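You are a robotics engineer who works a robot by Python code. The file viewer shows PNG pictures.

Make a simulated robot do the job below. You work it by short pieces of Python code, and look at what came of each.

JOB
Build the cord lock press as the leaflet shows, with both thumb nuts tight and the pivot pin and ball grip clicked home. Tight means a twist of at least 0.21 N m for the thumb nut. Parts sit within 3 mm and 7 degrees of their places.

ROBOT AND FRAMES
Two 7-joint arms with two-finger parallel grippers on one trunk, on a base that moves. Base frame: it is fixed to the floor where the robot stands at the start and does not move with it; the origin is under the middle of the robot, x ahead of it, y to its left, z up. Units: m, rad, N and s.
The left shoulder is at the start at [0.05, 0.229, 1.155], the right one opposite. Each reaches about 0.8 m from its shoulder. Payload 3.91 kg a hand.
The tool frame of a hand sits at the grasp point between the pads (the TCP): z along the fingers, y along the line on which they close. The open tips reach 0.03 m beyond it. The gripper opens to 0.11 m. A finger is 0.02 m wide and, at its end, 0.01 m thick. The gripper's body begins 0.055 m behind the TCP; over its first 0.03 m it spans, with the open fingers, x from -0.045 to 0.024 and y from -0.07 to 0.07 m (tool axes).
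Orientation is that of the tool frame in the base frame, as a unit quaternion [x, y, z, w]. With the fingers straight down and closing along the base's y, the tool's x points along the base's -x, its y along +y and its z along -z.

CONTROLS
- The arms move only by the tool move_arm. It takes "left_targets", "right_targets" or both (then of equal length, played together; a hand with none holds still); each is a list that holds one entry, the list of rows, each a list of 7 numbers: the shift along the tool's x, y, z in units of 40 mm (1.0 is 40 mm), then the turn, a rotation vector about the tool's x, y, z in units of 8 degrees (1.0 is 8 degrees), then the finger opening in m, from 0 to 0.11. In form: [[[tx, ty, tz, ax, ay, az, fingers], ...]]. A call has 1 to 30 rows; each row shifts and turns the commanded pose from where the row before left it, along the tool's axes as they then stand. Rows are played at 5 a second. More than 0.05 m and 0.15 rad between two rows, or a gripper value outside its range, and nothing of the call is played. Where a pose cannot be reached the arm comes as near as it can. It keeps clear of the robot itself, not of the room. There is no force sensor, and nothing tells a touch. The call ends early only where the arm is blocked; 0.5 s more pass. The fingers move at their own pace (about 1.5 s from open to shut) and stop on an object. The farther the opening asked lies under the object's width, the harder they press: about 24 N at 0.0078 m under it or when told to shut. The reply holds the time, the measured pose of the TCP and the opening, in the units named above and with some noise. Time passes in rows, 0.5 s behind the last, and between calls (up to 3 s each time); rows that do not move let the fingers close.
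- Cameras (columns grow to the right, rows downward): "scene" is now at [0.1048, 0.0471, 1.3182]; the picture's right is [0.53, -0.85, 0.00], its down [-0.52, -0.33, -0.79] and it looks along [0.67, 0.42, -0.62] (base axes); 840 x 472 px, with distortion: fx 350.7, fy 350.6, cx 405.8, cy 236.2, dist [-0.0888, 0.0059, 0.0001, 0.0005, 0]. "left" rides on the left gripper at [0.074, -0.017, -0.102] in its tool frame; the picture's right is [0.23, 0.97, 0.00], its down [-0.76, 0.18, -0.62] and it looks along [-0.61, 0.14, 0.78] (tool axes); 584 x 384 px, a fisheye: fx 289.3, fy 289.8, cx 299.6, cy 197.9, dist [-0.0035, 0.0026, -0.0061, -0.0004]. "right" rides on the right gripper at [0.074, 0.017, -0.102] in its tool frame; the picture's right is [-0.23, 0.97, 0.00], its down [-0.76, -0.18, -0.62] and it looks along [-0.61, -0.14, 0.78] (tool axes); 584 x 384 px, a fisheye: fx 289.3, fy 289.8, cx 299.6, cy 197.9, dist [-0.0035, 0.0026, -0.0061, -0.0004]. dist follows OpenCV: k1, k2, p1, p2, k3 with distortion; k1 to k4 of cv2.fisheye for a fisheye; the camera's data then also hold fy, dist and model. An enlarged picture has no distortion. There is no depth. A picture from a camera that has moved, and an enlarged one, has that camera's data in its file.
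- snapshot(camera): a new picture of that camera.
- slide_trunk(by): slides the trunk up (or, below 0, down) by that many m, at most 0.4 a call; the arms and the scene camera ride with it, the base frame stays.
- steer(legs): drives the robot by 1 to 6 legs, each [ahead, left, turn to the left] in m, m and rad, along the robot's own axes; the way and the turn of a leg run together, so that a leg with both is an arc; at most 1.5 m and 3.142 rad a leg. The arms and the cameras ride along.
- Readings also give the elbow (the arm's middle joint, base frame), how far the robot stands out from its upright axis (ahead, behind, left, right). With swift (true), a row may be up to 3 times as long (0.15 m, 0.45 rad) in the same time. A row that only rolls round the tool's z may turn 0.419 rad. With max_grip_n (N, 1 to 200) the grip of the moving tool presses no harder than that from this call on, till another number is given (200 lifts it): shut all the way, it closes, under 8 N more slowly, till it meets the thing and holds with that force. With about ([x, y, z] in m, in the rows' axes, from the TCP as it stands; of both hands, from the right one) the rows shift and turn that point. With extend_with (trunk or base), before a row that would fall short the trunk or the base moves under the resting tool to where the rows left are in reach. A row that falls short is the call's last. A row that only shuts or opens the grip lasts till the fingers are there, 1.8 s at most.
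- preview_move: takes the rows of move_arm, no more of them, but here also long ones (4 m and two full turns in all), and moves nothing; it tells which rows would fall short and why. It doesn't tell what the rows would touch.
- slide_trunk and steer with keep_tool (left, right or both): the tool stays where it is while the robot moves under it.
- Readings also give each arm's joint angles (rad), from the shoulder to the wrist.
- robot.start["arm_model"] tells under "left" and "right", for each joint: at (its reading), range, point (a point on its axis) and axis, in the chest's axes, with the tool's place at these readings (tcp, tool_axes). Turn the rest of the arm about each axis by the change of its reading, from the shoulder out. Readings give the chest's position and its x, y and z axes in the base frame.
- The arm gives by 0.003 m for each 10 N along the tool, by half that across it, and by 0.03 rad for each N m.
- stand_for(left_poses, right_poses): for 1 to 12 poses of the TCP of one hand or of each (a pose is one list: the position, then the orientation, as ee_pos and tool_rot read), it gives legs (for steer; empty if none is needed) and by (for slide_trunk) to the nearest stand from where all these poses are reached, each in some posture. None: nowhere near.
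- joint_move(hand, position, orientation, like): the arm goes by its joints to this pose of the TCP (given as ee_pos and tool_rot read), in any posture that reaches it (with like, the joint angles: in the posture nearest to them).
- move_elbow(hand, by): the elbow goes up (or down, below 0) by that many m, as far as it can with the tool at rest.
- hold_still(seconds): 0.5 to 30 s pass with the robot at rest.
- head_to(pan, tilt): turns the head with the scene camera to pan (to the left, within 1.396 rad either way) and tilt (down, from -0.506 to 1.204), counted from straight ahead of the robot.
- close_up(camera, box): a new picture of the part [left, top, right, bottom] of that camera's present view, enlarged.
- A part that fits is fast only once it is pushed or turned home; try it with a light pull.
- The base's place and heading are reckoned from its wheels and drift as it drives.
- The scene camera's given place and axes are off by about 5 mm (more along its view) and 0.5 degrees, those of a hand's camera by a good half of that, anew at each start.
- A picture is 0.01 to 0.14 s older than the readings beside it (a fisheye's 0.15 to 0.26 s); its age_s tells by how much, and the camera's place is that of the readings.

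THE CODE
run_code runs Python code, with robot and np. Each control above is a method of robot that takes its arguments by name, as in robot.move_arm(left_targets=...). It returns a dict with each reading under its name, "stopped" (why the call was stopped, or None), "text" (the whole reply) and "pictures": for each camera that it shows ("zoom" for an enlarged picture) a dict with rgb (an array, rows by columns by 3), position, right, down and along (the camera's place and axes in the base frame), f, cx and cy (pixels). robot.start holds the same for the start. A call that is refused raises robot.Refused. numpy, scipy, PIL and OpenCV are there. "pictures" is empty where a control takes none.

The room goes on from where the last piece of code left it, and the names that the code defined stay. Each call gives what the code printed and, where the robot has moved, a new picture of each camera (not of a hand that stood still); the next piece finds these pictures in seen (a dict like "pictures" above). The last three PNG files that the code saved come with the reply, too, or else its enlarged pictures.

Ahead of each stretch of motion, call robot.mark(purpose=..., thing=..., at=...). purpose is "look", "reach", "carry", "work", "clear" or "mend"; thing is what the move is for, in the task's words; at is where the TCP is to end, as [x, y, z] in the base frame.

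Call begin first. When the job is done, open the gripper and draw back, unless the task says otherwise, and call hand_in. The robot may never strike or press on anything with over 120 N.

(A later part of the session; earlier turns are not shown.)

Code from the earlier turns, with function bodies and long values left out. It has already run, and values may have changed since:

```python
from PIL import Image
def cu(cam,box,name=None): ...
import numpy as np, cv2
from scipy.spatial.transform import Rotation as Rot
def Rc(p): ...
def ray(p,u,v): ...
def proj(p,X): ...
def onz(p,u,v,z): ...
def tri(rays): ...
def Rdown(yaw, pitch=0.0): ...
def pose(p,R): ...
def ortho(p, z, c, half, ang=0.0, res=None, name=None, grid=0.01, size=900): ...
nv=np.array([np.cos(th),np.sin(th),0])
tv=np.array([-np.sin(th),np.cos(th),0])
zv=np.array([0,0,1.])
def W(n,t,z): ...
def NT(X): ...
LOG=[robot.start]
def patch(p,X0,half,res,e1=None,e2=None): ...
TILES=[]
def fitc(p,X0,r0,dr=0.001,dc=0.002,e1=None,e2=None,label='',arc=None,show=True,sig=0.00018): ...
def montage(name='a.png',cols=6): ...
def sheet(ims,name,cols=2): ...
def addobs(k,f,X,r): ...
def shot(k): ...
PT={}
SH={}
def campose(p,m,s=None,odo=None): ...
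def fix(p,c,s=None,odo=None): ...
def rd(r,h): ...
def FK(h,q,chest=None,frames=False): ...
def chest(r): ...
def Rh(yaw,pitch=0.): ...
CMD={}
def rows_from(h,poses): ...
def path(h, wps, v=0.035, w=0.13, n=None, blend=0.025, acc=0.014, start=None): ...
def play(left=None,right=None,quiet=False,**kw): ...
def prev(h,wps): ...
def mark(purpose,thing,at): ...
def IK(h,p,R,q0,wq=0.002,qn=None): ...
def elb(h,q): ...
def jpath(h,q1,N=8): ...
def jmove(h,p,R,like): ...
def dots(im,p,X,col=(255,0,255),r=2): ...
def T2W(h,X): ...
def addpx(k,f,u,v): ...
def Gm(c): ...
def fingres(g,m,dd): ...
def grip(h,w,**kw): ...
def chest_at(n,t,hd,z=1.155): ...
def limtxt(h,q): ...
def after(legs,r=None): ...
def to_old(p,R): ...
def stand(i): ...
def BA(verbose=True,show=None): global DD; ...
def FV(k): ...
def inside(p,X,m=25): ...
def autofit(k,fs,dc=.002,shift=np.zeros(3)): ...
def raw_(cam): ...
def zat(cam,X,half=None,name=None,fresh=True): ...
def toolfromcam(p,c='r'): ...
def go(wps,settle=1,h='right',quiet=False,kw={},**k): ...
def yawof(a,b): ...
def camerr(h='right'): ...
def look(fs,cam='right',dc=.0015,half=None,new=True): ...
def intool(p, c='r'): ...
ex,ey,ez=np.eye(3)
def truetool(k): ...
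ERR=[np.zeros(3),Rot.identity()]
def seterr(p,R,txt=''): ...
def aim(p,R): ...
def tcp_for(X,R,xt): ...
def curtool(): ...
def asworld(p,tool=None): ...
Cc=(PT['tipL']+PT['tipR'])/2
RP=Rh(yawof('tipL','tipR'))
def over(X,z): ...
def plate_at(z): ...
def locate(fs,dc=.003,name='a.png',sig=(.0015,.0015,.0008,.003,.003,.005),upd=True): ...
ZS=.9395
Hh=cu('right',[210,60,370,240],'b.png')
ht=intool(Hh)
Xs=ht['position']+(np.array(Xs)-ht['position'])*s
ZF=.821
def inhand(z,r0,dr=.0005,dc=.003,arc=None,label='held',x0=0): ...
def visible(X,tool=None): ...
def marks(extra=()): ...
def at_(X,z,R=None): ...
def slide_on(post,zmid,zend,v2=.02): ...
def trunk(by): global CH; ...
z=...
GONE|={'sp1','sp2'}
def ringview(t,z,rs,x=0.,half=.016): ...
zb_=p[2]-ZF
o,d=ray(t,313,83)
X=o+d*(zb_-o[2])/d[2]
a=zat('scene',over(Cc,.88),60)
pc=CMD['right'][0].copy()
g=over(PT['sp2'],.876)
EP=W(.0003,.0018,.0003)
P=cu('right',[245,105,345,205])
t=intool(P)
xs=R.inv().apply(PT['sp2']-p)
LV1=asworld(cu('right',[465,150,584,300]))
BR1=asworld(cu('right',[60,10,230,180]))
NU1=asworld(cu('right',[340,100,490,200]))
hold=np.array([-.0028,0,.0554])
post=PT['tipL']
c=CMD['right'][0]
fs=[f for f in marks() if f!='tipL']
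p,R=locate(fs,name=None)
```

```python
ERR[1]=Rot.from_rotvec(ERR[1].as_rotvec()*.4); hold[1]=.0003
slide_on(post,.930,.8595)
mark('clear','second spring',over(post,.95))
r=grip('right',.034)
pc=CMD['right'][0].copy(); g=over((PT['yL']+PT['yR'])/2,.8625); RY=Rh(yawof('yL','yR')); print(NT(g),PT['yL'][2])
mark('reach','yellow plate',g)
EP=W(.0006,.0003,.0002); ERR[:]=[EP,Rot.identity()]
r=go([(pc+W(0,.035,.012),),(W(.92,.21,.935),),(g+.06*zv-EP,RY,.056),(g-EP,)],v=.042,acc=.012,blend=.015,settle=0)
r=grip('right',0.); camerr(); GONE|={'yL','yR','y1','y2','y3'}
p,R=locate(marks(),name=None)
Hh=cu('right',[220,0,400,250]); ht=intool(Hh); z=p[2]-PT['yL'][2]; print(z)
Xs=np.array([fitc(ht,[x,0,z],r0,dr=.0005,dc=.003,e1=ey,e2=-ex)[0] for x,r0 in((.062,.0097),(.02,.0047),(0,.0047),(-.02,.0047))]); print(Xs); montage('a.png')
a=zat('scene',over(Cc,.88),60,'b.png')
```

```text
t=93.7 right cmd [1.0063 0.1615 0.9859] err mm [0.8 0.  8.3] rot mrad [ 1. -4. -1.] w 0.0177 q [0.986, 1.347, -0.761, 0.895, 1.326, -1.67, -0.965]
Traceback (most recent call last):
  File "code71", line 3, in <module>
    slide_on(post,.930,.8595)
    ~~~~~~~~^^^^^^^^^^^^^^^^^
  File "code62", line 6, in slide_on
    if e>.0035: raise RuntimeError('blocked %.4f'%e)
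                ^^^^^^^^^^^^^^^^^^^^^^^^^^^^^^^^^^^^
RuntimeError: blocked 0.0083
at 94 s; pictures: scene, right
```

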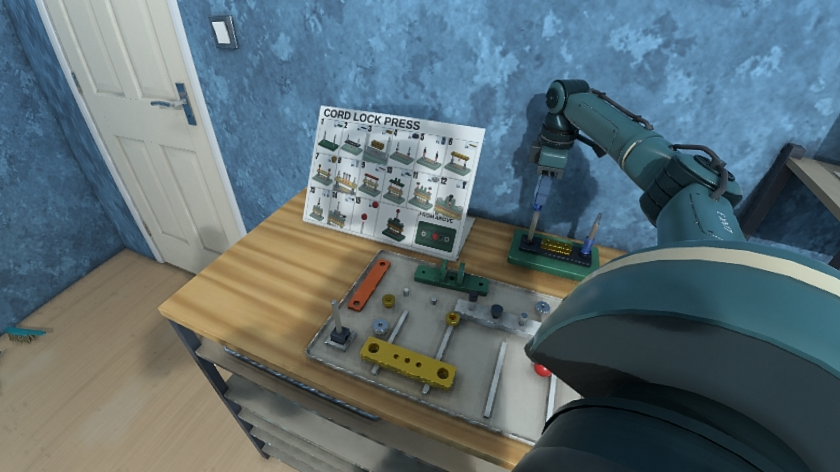

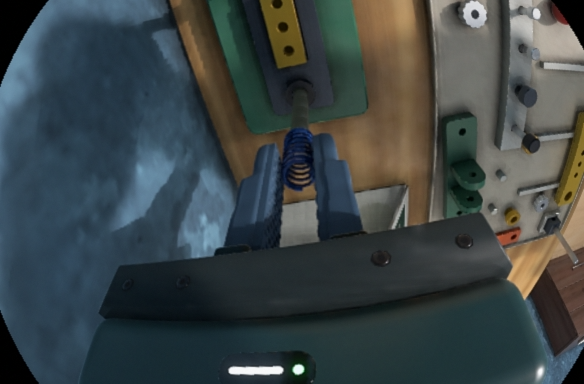

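```python
camerr(); E0=[ERR[0].copy(),ERR[1]]; ERR[0]=ERR[0]+W(0,.0015,.008)
fs=[f for f in marks() if f!='tipL']
p,R=locate(fs,name=None,sig=(.002,.002,.002,.004,.004,.005))
print('spring - post',NT(p+R.apply(hold)-over(post,ZS))*1e3)
sheet([zat('scene',over(post,.945),25)['rgb'],cu('right',[250,80,350,190])['rgb']],'b.png')
```

```text
cam-based err [ 1.7 -0.4  8.1] [ 2.5 -5.6 -1.6] age 0.233
moved [-0.27 -0.13  0.09] [ 1.9 -6.   1.7] res [0.13 0.03 0.1  0.13 0.3 ]
 true-cmd [ 0.73 -1.34  7.58] [ 1.6 -5.4 -1. ]
spring - post [ 0.0554  1.4816 -1.4051]
at 94 s; pictures: b.png
```

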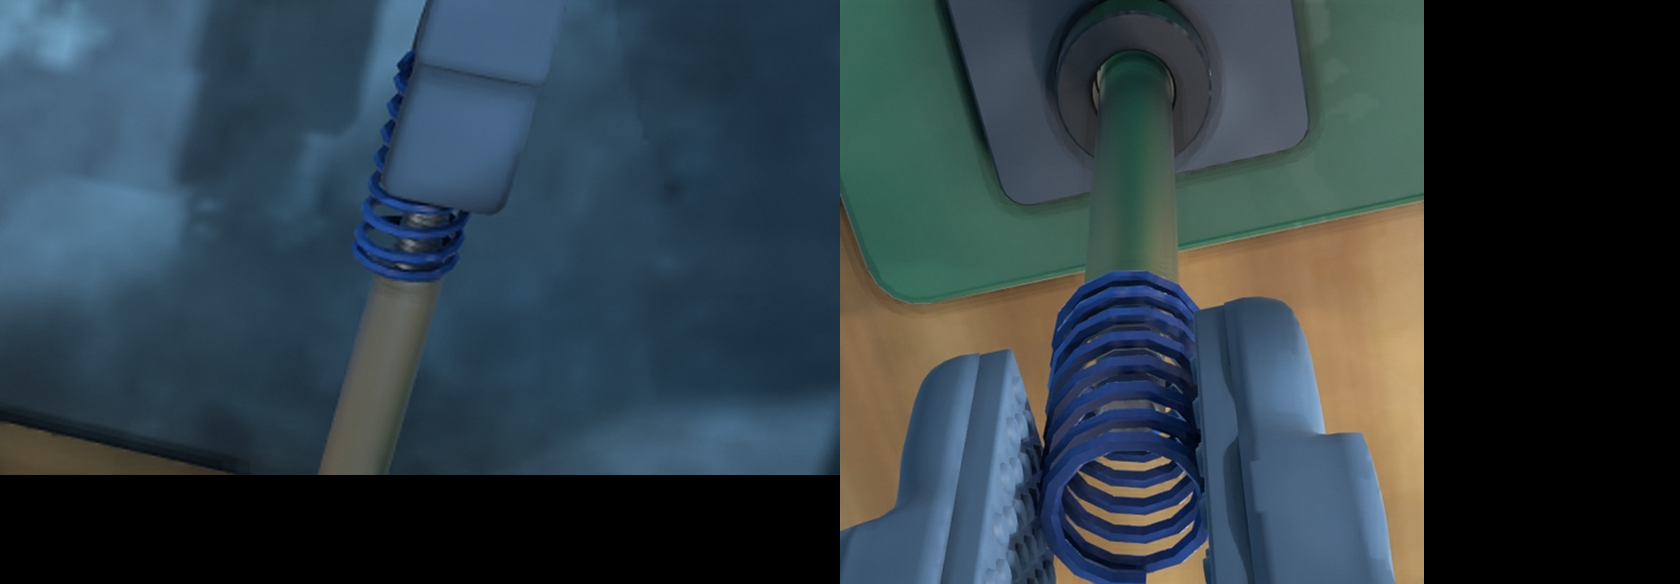

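```python
ERR[:]=[W(.0007,-.0013,-.0005),E0[1]]
mark('mend','second spring, caught on the shoulder of the left post',over(post,.915))
r=go([at_(post,ZS+.0005)],v=.006,acc=.005,settle=1); camerr()
p,R=locate(fs,name=None,upd=False)
print('spring - post',NT(p+R.apply(hold)-over(post,ZS))*1e3)
sheet([zat('scene',over(post,.945),25)['rgb'],cu('right',[250,80,350,190])['rgb']],'b.png')
```

```text
t=94.7 right cmd [1.0066 0.16   0.9959] err mm [ 1.3 -0.5  0.7] rot mrad [-3.  4.  1.] w 0.0177 q [0.998, 1.344, -0.759, 0.888, 1.316, -1.688, -0.972]
   cam-based err [ 2.1 -2.  -1.9] [-3.3  3.7 -1.3] age 0.251
moved [ 0.63  0.77 -1.39] [-2.2  2.1  2.1] res [0.19 0.1  0.15 0.25 0.24]
spring - post [ 0.5042  0.6417 -0.8993]
at 95 s; pictures: scene, b.png
```

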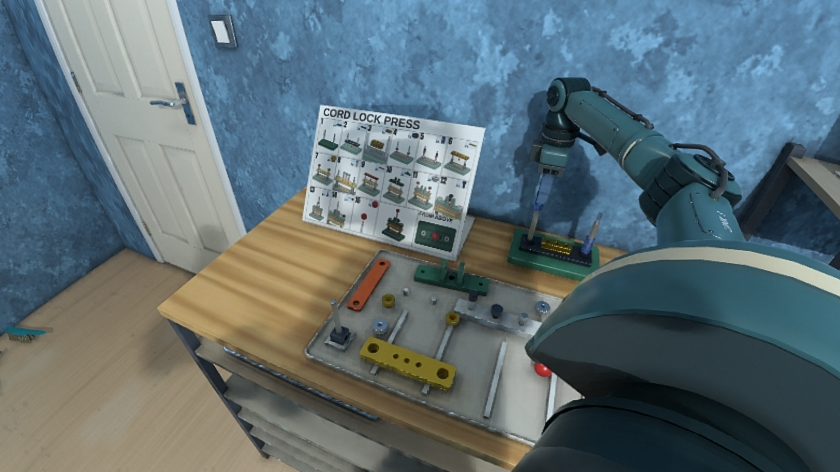

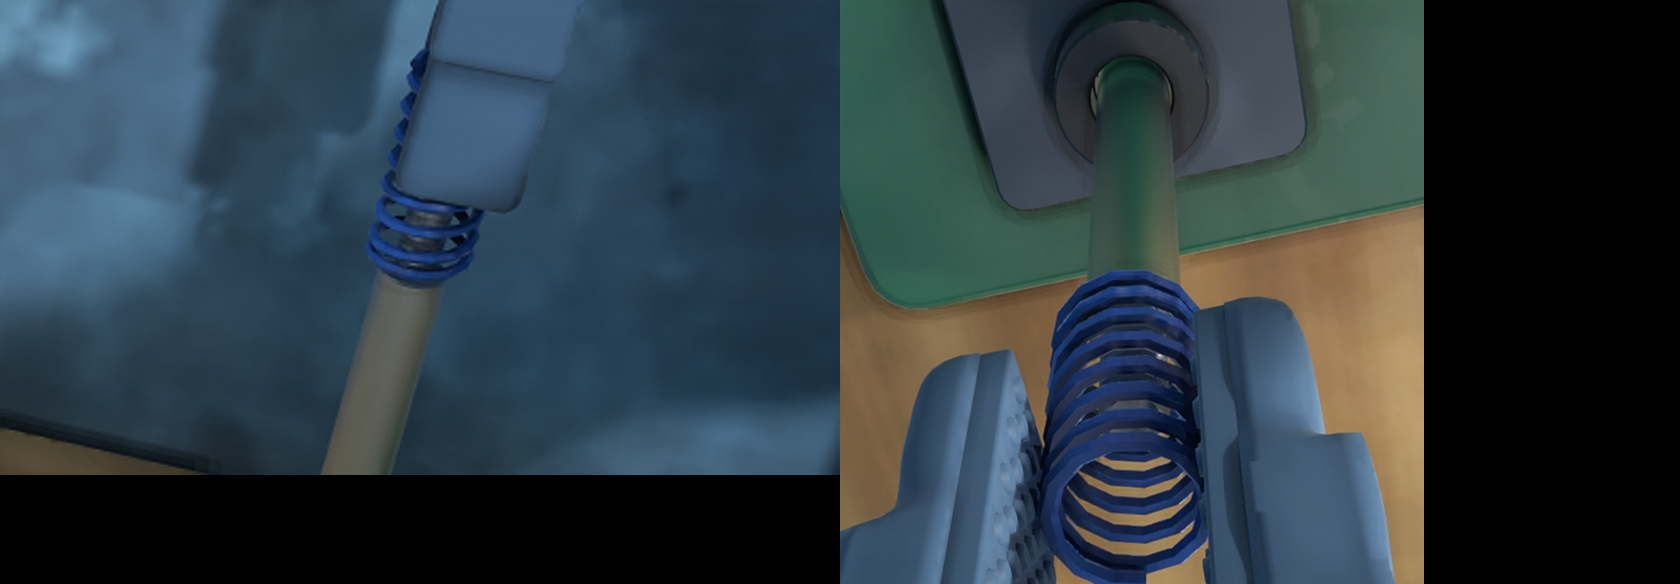

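```python
ERR[0]=W(.0009,-.0010,-.0008)
mark('carry','second spring, onto the left post',over(post,.915))
r=go([at_(post,.933)],v=.004,acc=.004,settle=0)
assert (rd(r,'right')[0]-CMD['right'][0])[2]<.0035
r=go([at_(post,.8595)],v=.02,acc=.008,settle=0)
mark('clear','second spring',over(post,.95))
r=grip('right',.034)
pc=CMD['right'][0].copy(); g=over((PT['yL']+PT['yR'])/2,.8625); RY=Rh(yawof('yL','yR')); print(NT(g),PT['yL'][2])
mark('reach','yellow plate',g)
EP=W(.0006,.0003,.0002); ERR[:]=[EP,Rot.identity()]
r=go([(pc+W(0,.035,.012),),(W(.92,.21,.935),),(g+.06*zv-EP,RY,.056),(g-EP,)],v=.042,acc=.012,blend=.015,settle=0)
r=grip('right',0.); camerr(); GONE|={'yL','yR','y1','y2','y3'}
p,R=locate(marks(),name=None)
Hh=cu('right',[220,0,400,250]); ht=intool(Hh); z=p[2]-PT['yL'][2]; print(z)
Xs=np.array([fitc(ht,[x,0,z],r0,dr=.0005,dc=.003,e1=ey,e2=-ex)[0] for x,r0 in((.062,.0097),(.02,.0047),(0,.0047),(-.02,.0047))]); print(Xs); montage('a.png')
a=zat('scene',over(Cc,.88),60,'b.png')
```

```text
t=95.5 right cmd [1.0064 0.1597 0.9892] err mm [-0.2 -0.9  0.4] rot mrad [-3.  4.  1.] w 0.0177 q [0.972, 1.349, -0.761, 0.899, 1.333, -1.667, -0.963]
t=97.0 right cmd [1.0064 0.1597 0.9157] err mm [-0.8 -1.3  1.1] rot mrad [-3.  4.  1.] w 0.0177 q [0.852, 1.314, -0.855, 0.843, 1.436, -1.471, -0.979]
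t=97.6 right cmd [1.0064 0.1597 0.9157] err mm [-0.7 -1.2  1.1] rot mrad [-3.  4.  1.] w 0.0337 q [0.852, 1.314, -0.855, 0.843, 1.436, -1.471, -0.979]
[0.6152 0.3098 0.8625] 0.8436654258715502
t=101.1 right cmd [0.6146 0.3095 0.8623] err mm [1.9 0.6 1.4] rot mrad [-3.  3.  1.] w 0.056 q [0.67, 1.138, -1.035, 2.15, 1.121, -1.504, 0.483]
t=102.1 right cmd [0.6146 0.3095 0.8623] err mm [1.7 0.6 1.2] rot mrad [0. 3. 3.] w 0.0398 q [0.67, 1.138, -1.035, 2.152, 1.121, -1.504, 0.483]
   cam-based err [1.1 1.6 0.5] [ 0.3  3.  -1.2] age 0.248
Traceback (most recent call last):
  File "code74", line 14, in <module>
    p,R=locate(marks(),name=None)
        ~~~~~~^^^^^^^^^^^^^^^^^^^
  File "code53", line 16, in locate
    D=np.array(D);Xs=np.array(Xs); o=intool(P)['position']; pg,Rg=toolfromcam(RAW['right'])
                                            ^
UnboundLocalError: cannot access local variable 'P' where it is not associated with a value
at 102 s; pictures: scene, right
```

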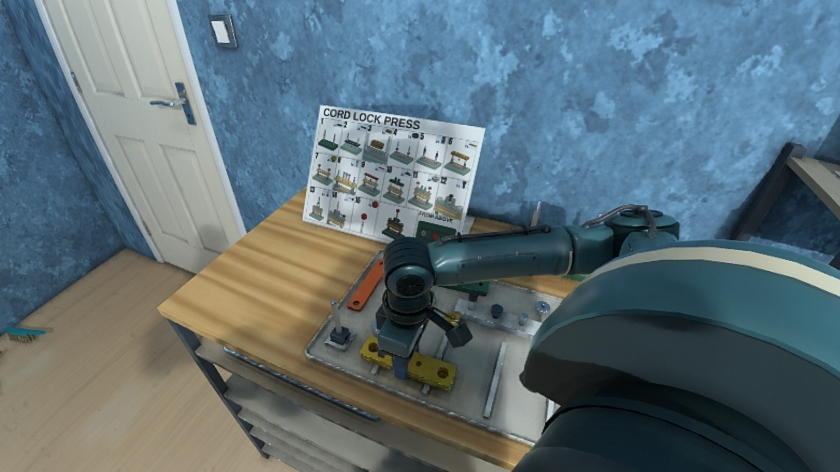

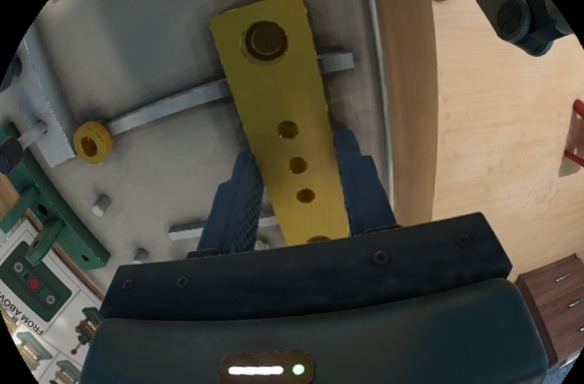

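```python
Hh=cu('right',[220,0,400,250]); ht=intool(Hh); z=.0195
H1=intool(cu('right',[215,0,315,100]))
Xs=np.array([fitc(q,[x,0,z],r0,dr=.0004,dc=.003,e1=ey,e2=-ex,sig=.00012)[0] for q,x,r0 in((H1,.062,.0100),(ht,.02,.0050),(ht,0,.0050),(ht,-.02,.0050))]); print(Xs)
s=.082/np.linalg.norm(Xs[0]-Xs[3]); Xs=ht['position']+(Xs-ht['position'])*s; print(Xs)
X,r_=fitc(H1,[.063,0,.030],.0065,dr=.001,dc=.003,e1=ey,e2=-ex,sig=.00012); print(X,r_)
montage('a.png'); Image.fromarray(H1['rgb']).save('b.png')
```

```text
[[ 0.0623 -0.0001  0.0195]
 [ 0.0201  0.0001  0.0195]
 [-0.0001 -0.0002  0.0195]
 [-0.0203 -0.0002  0.0195]]
[[ 0.0624  0.      0.0186]
 [ 0.0205  0.0003  0.0186]
 [ 0.0004 -0.0001  0.0186]
 [-0.0196 -0.0001  0.0186]]
[0.0625 0.0001 0.03  ] 0.006523760412401138
at 102 s; pictures: a.png, b.png
```

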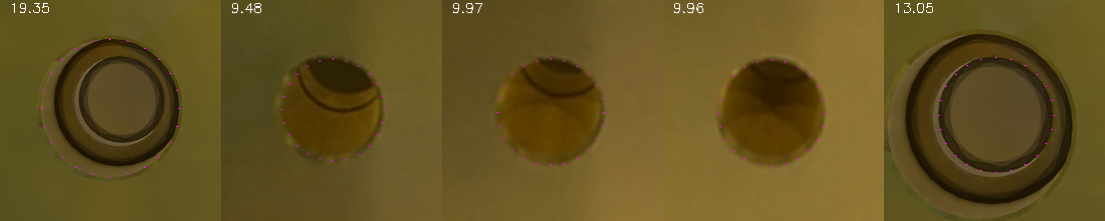

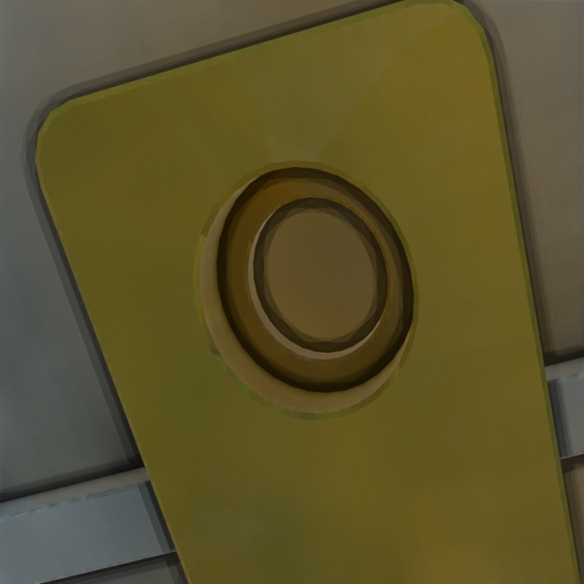

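```python
hold=np.array([.0003,0,.033]); EA=W(.0001,-.0013,-.0010); RA=Rot.from_rotvec(W(0,.002,-.0035))
ERR[:]=[EA.copy(),RA]
mark('carry','yellow plate, onto the springs',over(Cc,.934))
c=CMD['right'][0]
r=go([(c+.09*zv,),(at_(Cc,.99)[0]+W(-.06,.03,0),RP),at_(Cc,.988),at_(Cc,ZS+.004)],v=.04,acc=.008,blend=.018,settle=2); camerr()
fs=marks(); print(fs)
p,R=locate(fs,name='a.png')
for f,x in (('tipR',.062),('tipL',-.062)): print(f,(NT(p+R.apply(hold+[x,0,0])-over(PT[f],ZS))*1e3).round(2))
sheet([zat('scene',PT['tipL']-.015*zv,35)['rgb'],zat('scene',PT['tipR']-.015*zv,35)['rgb']],'b.png')
```

```text
t=106.6 right cmd [1.0067 0.1011 0.9775] err mm [-0.  -1.3  1.5] rot mrad [-5. -2. -7.] w 0.0398 q [0.712, 1.508, -0.705, 0.955, 1.524, -1.548, -1.019]
   cam-based err [-0.2 -0.9 -0. ] [-1.8 -0.5 -6.8] age 0.257
['brR', 'nut2', 'pu1', 'pu2', 'pu3', 'tipR']
moved [ 0.86 -0.09  0.65] [-1.8 -2.1 -3.1] res [0.02 0.01 0.16 0.07 0.08 0.03]
 true-cmd [ 0.96 -1.39 -0.35] [-1.8 -0.1 -6.6]
tipR [ 0.73 -0.15  4.76]
tipL [ 1.12 -0.15  4.54]
at 107 s; pictures: scene, right, a.png, b.png
```

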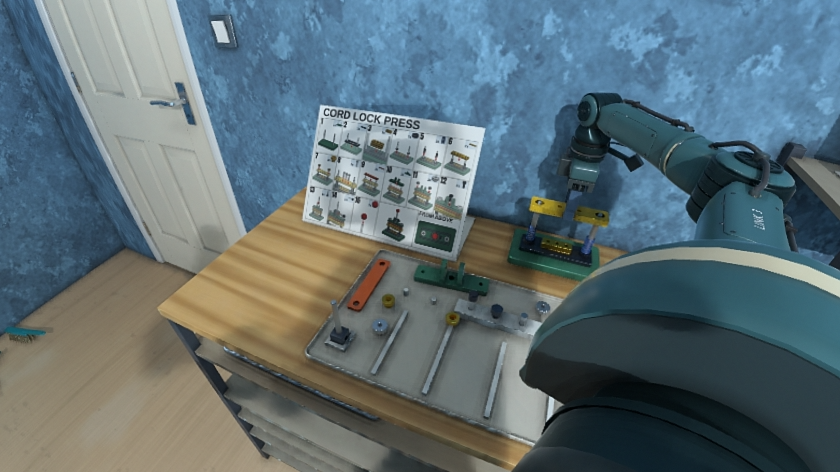

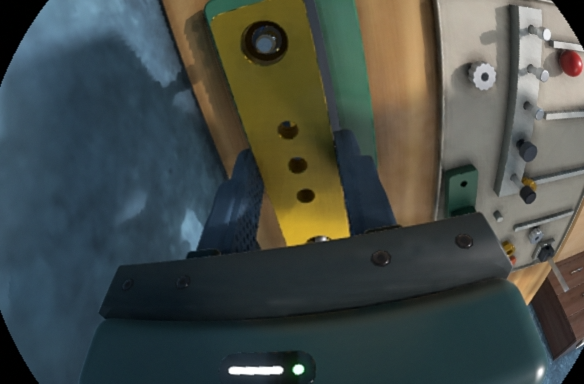

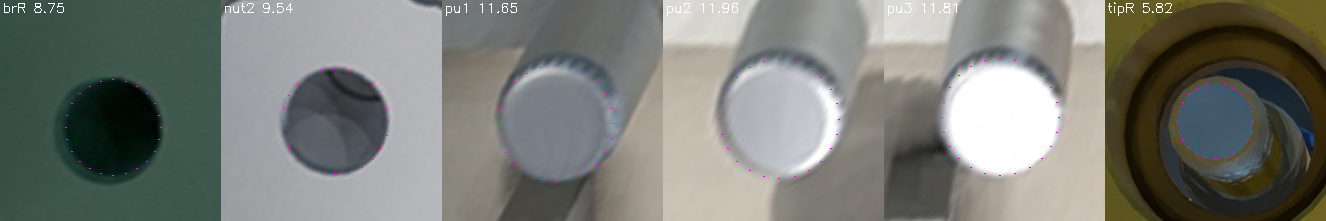

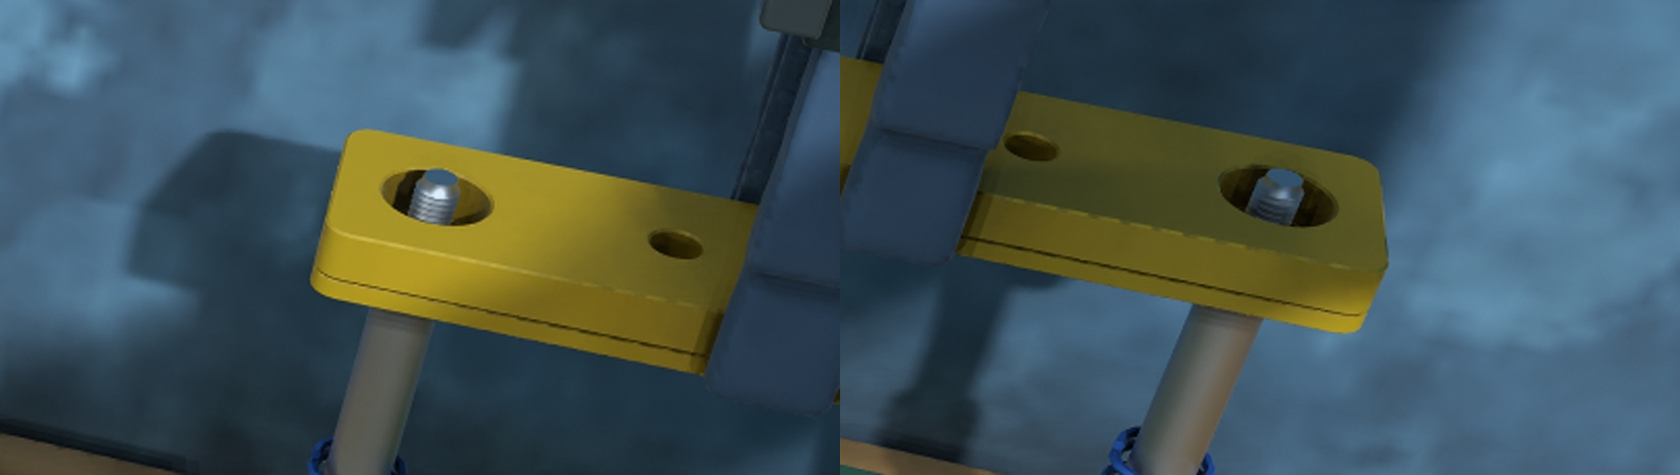

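```python
ERR[:]=[W(.0007,-.00135,-.0005),Rot.from_rotvec(W(-.001,.001,-.005))]
slide_on(Cc,.933,.9005,v2=.012)
sheet([zat('scene',over(Cc,.89),55)['rgb']],'b.png')
```

```text
t=107.6 right cmd [1.0061 0.1012 0.9665] err mm [ 0.5 -1.3 -0.4] rot mrad [ 2.  1. -3.] w 0.0398 q [0.682, 1.51, -0.721, 0.956, 1.553, -1.511, -1.025]
t=108.7 right cmd [1.0061 0.1012 0.934 ] err mm [0.2 0.  0.3] rot mrad [ 2. -2. -3.] w 0.0398 q [0.623, 1.484, -0.747, 0.932, 1.587, -1.428, -1.035]
at 109 s; pictures: scene, right, b.png
```

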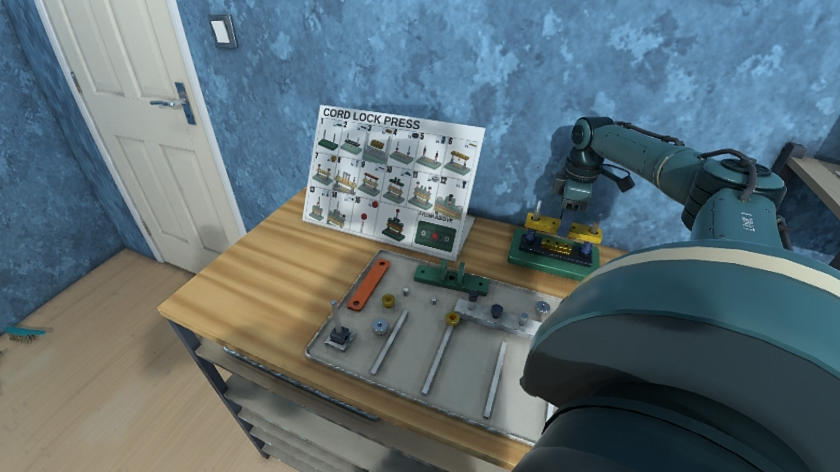

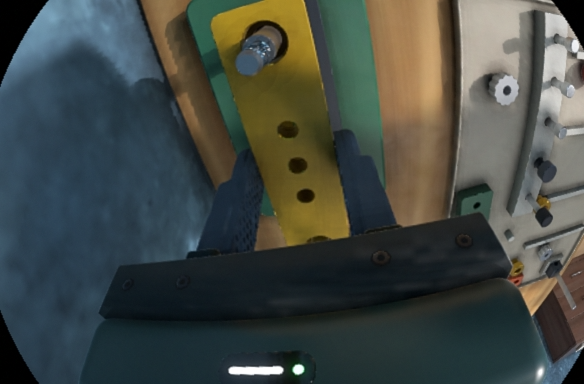

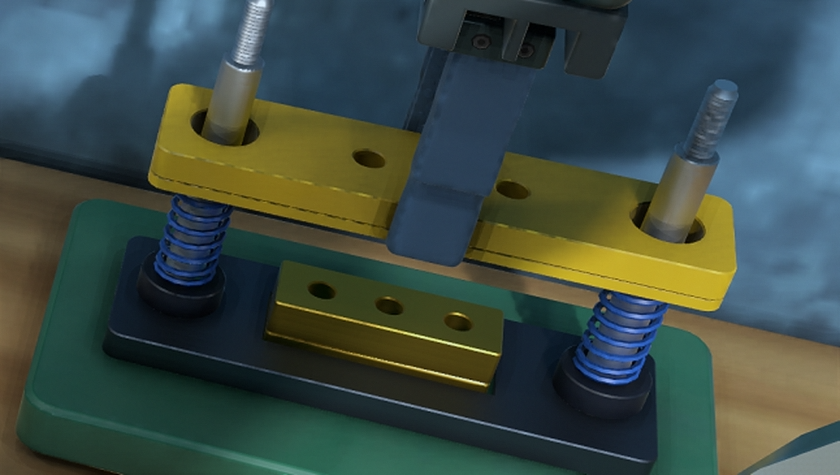

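```python
c=CMD['right'][0]
r=play(right=[(c-.0022*zv,CMD['right'][1],0.),(c-.0022*zv,CMD['right'][1],0.)])
mark('clear','yellow plate',c+.04*zv)
r=grip('right',.054)
s_=fix(zat('scene',W(.75,.24,.84),70),'s',SH[('s',9)])
ims=[]
for p in (s_,FV('l1a'),FV('r5b')):
    im,N,_,_=patch(p,over(PT['bu2'],.841),.05,.0002)
    for k in range(-5,6): cv2.line(im,(N+k*50,0),(N+k*50,500),(255,255,0),1); cv2.line(im,(0,N+k*50),(500,N+k*50),(255,255,0),1)
    ims.append(im)
sheet(ims,'a.png',3); a=zat('scene',over(Cc,.89),55,'b.png')
```

```text
t=109.3 right cmd [1.0061 0.1012 0.9318] err mm [ 0.8 -1.2  1. ] rot mrad [ 2. -2. -3.] w 0.0398 q [0.623, 1.482, -0.747, 0.929, 1.587, -1.428, -1.035]
t=110.0 right cmd [1.0061 0.1012 0.9318] err mm [ 0.9 -1.2  1.1] rot mrad [-1. -2. -3.] w 0.0537 q [0.625, 1.48, -0.747, 0.927, 1.583, -1.429, -1.035]
at 110 s; pictures: scene, right, a.png, b.png
```

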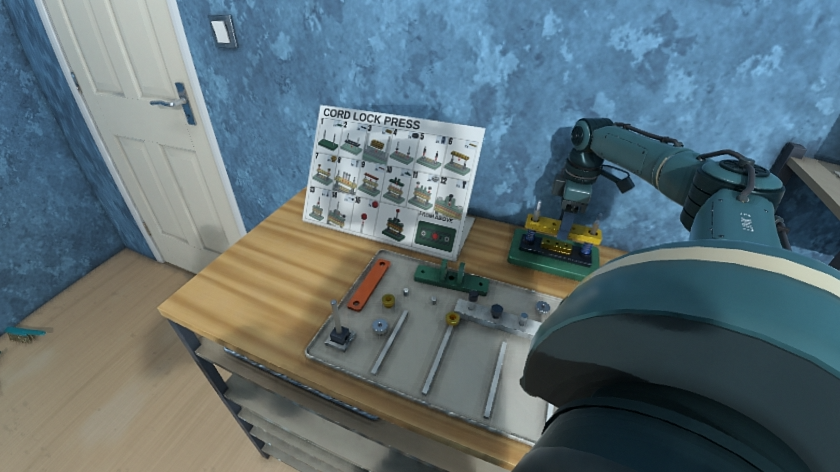

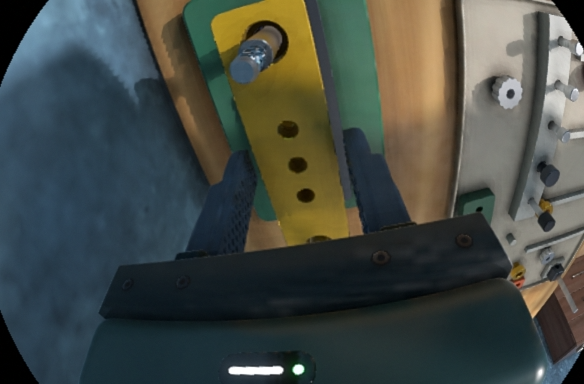

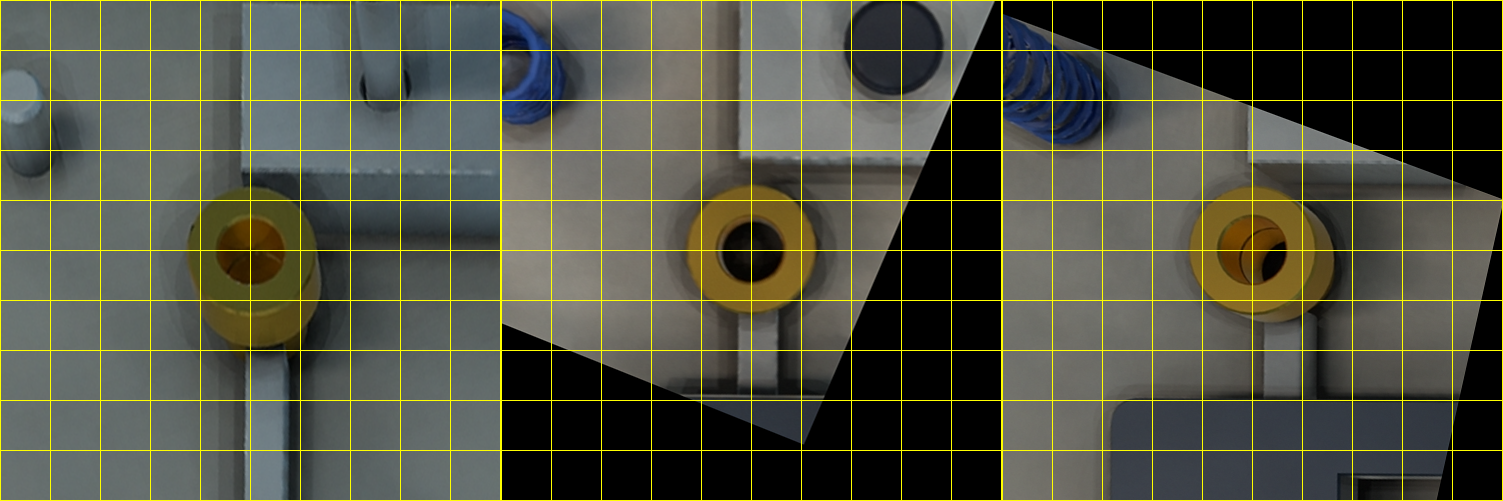

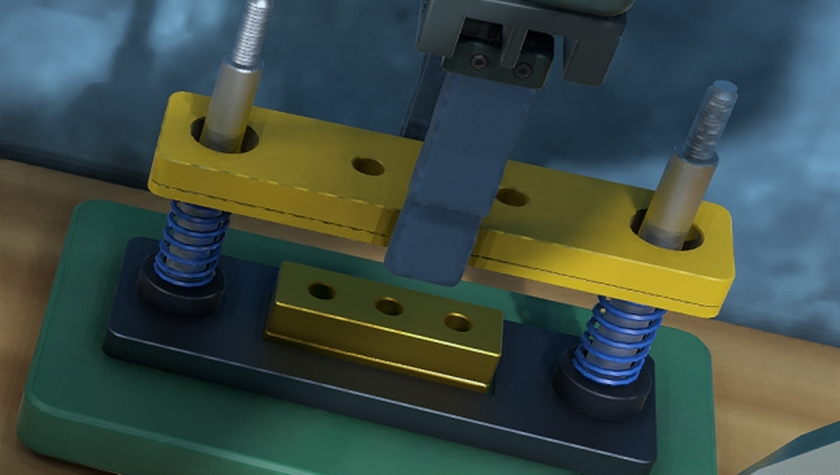

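```python
p,R=locate(marks(),name=None)
hw=asworld(cu('right',[240,100,360,220])); Xs=np.array([fitc(hw,over(Cc,.913)+d*tv,.005,dr=.0003,dc=.002,sig=.00012)[0] for d in (.02,0,-.02)]); TILES.clear()
print(NT(Xs-Cc)); s=.04/np.linalg.norm(Xs[0]-Xs[2]); print(NT(hw['position']+(Xs-hw['position'])*s-over(Cc,0)))
pc=CMD['right'][0].copy(); g=over(PT['bu2'],.863); print(PT['bu2'][2])
mark('reach','first brass bushing',g)
ERR[:]=[EP,Rot.identity()]
r=go([(pc+.04*zv,),(W(.92,.14,.965),Rh(75),.04),(g+.055*zv-EP,Rh(0)),(g-EP,)],v=.04,w=.145,acc=.013,blend=.018,settle=0)
r=grip('right',0.); camerr()
fs=marks(); print(fs); p,R=locate(fs,name=None)
hx=inhand(p[2]-PT['bu2'][2],.0070); montage('a.png')
```

```text
moved [ 0.01 -0.22  0.19] [ 0.  -0.1  1.2] res [0.1  0.05 0.02]
 true-cmd [ 0.71 -1.57 -0.31] [-1.   0.9 -3.8]
[[-0.      0.0194 -0.0502]
 [-0.     -0.0005 -0.0502]
 [-0.0004 -0.0207 -0.0502]]
[[-0.0001  0.0192  0.9133]
 [-0.0001 -0.0006  0.9133]
 [-0.0005 -0.0208  0.9133]]
0.840891198023224
t=113.7 right cmd [0.7332 0.2663 0.8628] err mm [-0.4 -0.5  9.8] rot mrad [11. -7. -6.] w 0.039 q [0.541, 1.405, -0.892, 1.967, 1.293, -1.304, 1.665]
t=114.6 right cmd [0.7332 0.2663 0.8628] err mm [-1.6  4.   9.1] rot mrad [22. -6. -2.] w 0.0 q [0.543, 1.401, -0.888, 1.97, 1.292, -1.297, 1.669]
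   cam-based err [-2.6  4.4 10. ] [25.3 -5.1 -1.2] age 0.238
['nut1', 'pu3']
moved [ 1.13 -2.04  4.01] [20.5 -5.2  1. ] res [4.43 0.45]
 true-cmd [ 1.73 -1.74  4.21] [20.5 -5.2  1. ]
held at [ 2.45  3.15 26.12] d 14.75  if y=0: [-12.71  -0.    53.05]
at 115 s; pictures: scene, right, a.png
```

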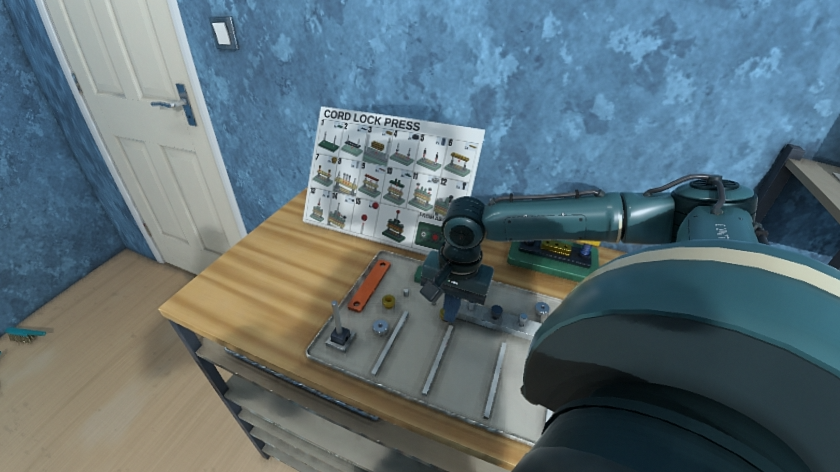

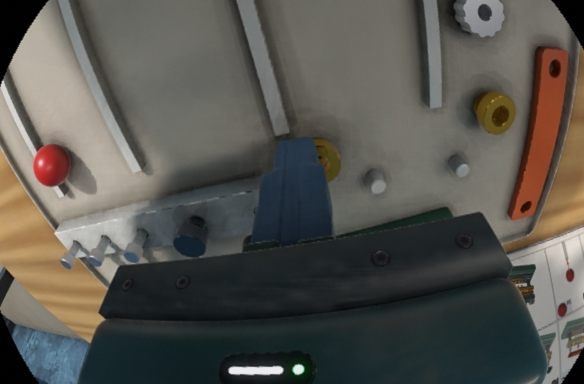

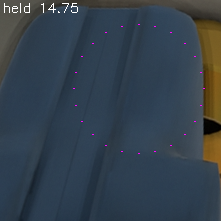

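```python
a=zat('scene',over(PT['bu2'],.86),45); b=cu('right',[240,100,380,240]); c=cu('right',[130,170,300,290])
sheet([a['rgb'],b['rgb'],c['rgb']],'a.png',2)
print(LOG[-2]['text'])
```

```text
clock: 113.7
left_ee_pos: [0.0089, 0.5877, 1.0954]
left_tool_rot: [-0.663, 0.743, 0.057, 0.066]
left_width: 0.1095
left_joint angles: [1.698, 1.307, -1.375, 2.246, 1.641, -1.721, 1.108]
left_elbow: [-0.2634, 0.4482, 1.2088]
right_ee_pos: [0.6789, 0.3831, 0.8726]
right_tool_rot: [-0.08, 0.997, 0.006, 0.003]
right_width: 0.039
right_joint angles: [0.541, 1.405, -0.892, 1.967, 1.293, -1.304, 1.665]
right_elbow: [0.7317, 0.097, 1.1455]
right joints allow a turn about the tool's z of: [1.222, -4.538]
trunk travel left (down, up): [-0.412, 0.091]
robot x, y, heading: [0.1973, 0.16, 1.28]
stands out: [0.413, 0.295, 0.588, 0.595]
chest position: [0.1959, 0.1554, 1.1932]
chest axes: [[0.2824, 0.9593, 0.0021], [-0.9593, 0.2824, -0.0014], [-0.0019, -0.0016, 1.0]]
head pan, tilt: [-0.733, 0.665]
at 115 s; pictures: a.png
```

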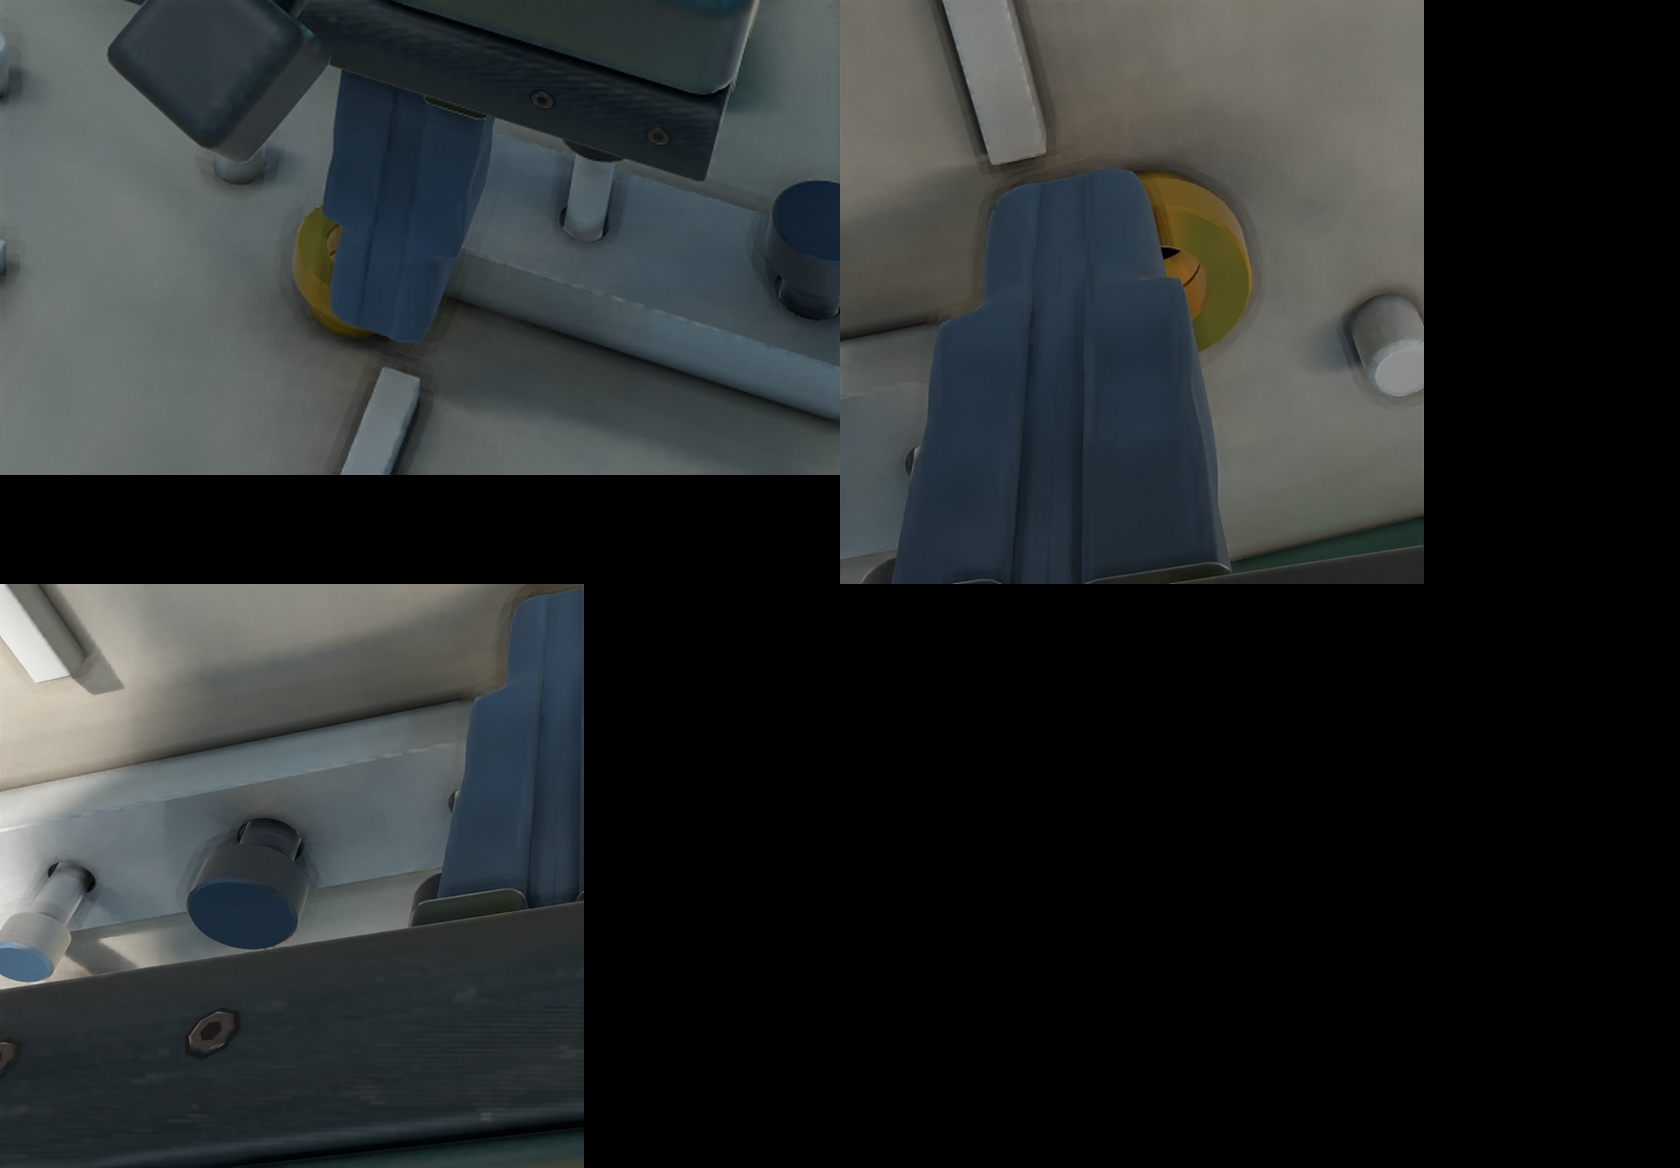

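```python
qq=path('right',[(pc+.04*zv,),(W(.92,.14,.965),Rh(75),.04),(g+.055*zv-EP,Rh(0)),(g-EP,)],v=.04,w=.145,acc=.013,blend=.018,start=[pc,RP,.054])
for q in qq[-7:]: print((NT(q[0]-g)*1e3).round(1),np.degrees((q[1]*Rh(0).inv()).as_rotvec()[2]).round(1))
mark('mend','first brass bushing, shifted by a finger',g+.013*tv)
ERR[:]=[EP,Rot.identity()]
c=CMD['right'][0]
r=play(right=[(c+.011*zv,Rh(0),0.),(c+.022*zv+.004*tv,Rh(0),0.),(c+.028*zv+.010*tv,Rh(0),.042),(c+.028*zv+.012*tv,Rh(0),.042),(c+.028*zv+.012*tv,Rh(0),.042)]); camerr()
fs=marks(); print(fs); p,R=locate(fs,name=None)
hw=asworld(zat('right',PT['bu2']+.013*tv)); X,r_=fitc(hw,PT['bu2']+.013*tv,.0070,dr=.0004,dc=.006); print(NT(X),NT(X-PT['bu2'])); montage('a.png')
```

```text
[ 60.5 -41.6  70.2] 24.5
[ 40.9 -28.3  65.3] 16.6
[ 21.2 -15.   60.3] 8.8
[ 2.9 -2.7 53.1] 1.4
[-0.6 -0.3 26.9] 0.0
[-0.6 -0.3  7.2] 0.0
[-0.6 -0.3 -0.2] 0.0
t=115.8 right cmd [0.7332 0.2783 0.8908] err mm [ 0.5 -1.9  1.6] rot mrad [ 2. -2. -4.] w 0.0425 q [0.588, 1.386, -0.86, 1.97, 1.321, -1.391, 1.67]
   cam-based err [ 0.2 -0.1  0.1] [ 2.2 -4.6 -3.4] age 0.257
['orF', 'pu1', 'pu2', 'pu3']
moved [-0.07 -2.19 -0.8 ] [ 2.2 -4.2 -4.5] res [0.12 0.17 0.09 0.13]
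 true-cmd [ 0.53 -1.89 -0.6 ] [ 2.2 -4.2 -4.5]
[0.7329 0.2801 0.8409] [-0.0009  0.0136  0.    ]
at 116 s; pictures: scene, right, a.png
```

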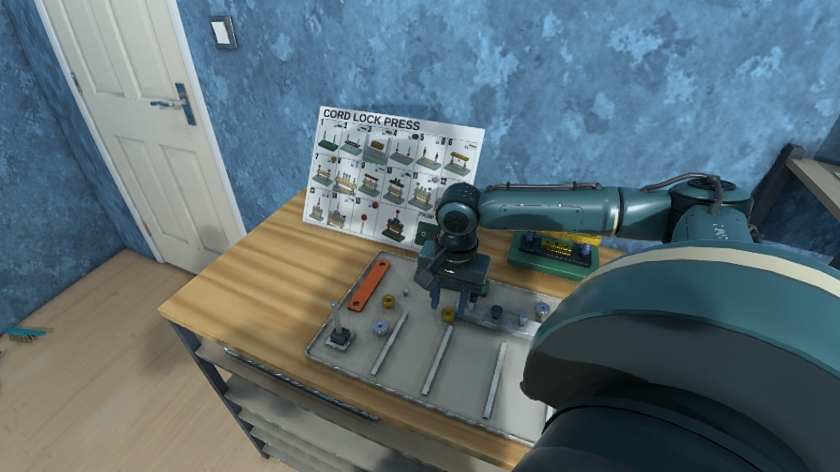

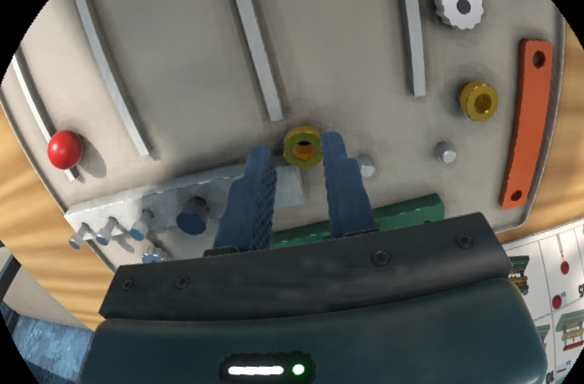

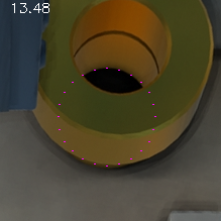

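```python
X0=PT['bu2']+W(.004,.016,0)
hw=asworld(zat('right',X0)); X,r_=fitc(hw,X0,.0070,dr=.0004,dc=.004); print(NT(X),NT(X-PT['bu2']))
s_=fix(zat('scene',X0,50),'s',SH[('s',9)]); X2,r_=fitc(s_,X0,.0067,dr=.0004,dc=.004); print(NT(X2)); montage('a.png')
sheet([s_['rgb'],hw['rgb']],'b.png')
```

```text
[0.7374 0.2794 0.8409] [0.0036 0.0129 0.    ]
[0.7421 0.2786 0.8409]
at 116 s; pictures: a.png, b.png
```

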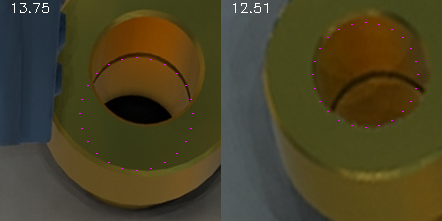

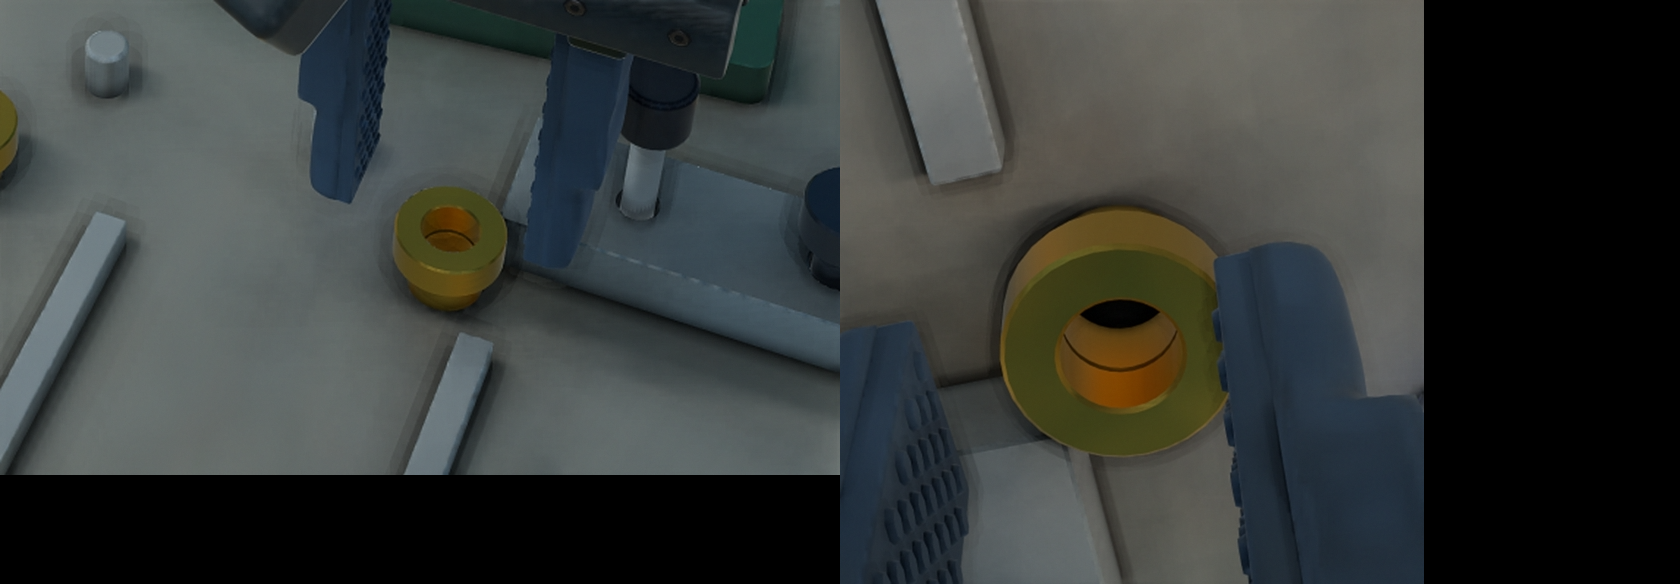

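```python
X0=W(.743,.2782,.8409)
X,r_=fitc(hw,X0,.0070,dr=.0004,dc=.002); X2,r_=fitc(s_,X0,.0067,dr=.0004,dc=.002); print(NT(X),NT(X2)); montage('a.png')
assert np.linalg.norm(X-X2)<.002
PT['bu2']=X
def ok(r,tol=.004):
    e=rd(r,'right')[0]-CMD['right'][0]
    if np.linalg.norm(e)>tol: raise RuntimeError('off by %s'%(NT(e)*1e3).round(1))
ERR[:]=[W(.0005,-.0008,-.0003),Rot.identity()]
g=over(X,.863)-.002*nv
mark('reach','first brass bushing',g)
r=go([(over(g,.886)-ERR[0],Rh(-20),.038),(g-ERR[0],)],v=.012,w=.13,acc=.006,blend=.002,settle=0); ok(r)
r=grip('right',0.); camerr()
fs=marks(); print(fs); p,R=locate(fs,name=None)
hx=inhand(p[2]-PT['bu2'][2],.0070,x0=-.002); montage('b.png')
```

```text
[0.7427 0.2782 0.8409] [0.7424 0.2777 0.8409]
t=117.4 right cmd [0.7402 0.279  0.8633] err mm [-0.5  1.1 -0.2] rot mrad [ 1. -2. -3.] w 0.0385 q [0.545, 1.337, -0.869, 1.902, 1.272, -1.349, 1.988]
t=118.2 right cmd [0.7402 0.279  0.8633] err mm [2.  0.5 0.1] rot mrad [ 1. -2. -3.] w 0.0249 q [0.545, 1.339, -0.867, 1.901, 1.274, -1.347, 1.986]
   cam-based err [ 1.3  1.4 -1.1] [ 2.  -3.2 -2.1] age 0.245
['orB']
moved [ 0.87  1.54 -0.27] [ 1.9 -2.9 -2.1] res [0.01]
 true-cmd [ 1.37  0.74 -0.57] [ 1.9 -2.9 -2.1]
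held at [-1.68 -0.12 21.83] d 13.97  if y=0: [-1.19  0.   21.03]
at 118 s; pictures: scene, right, a.png, b.png
```

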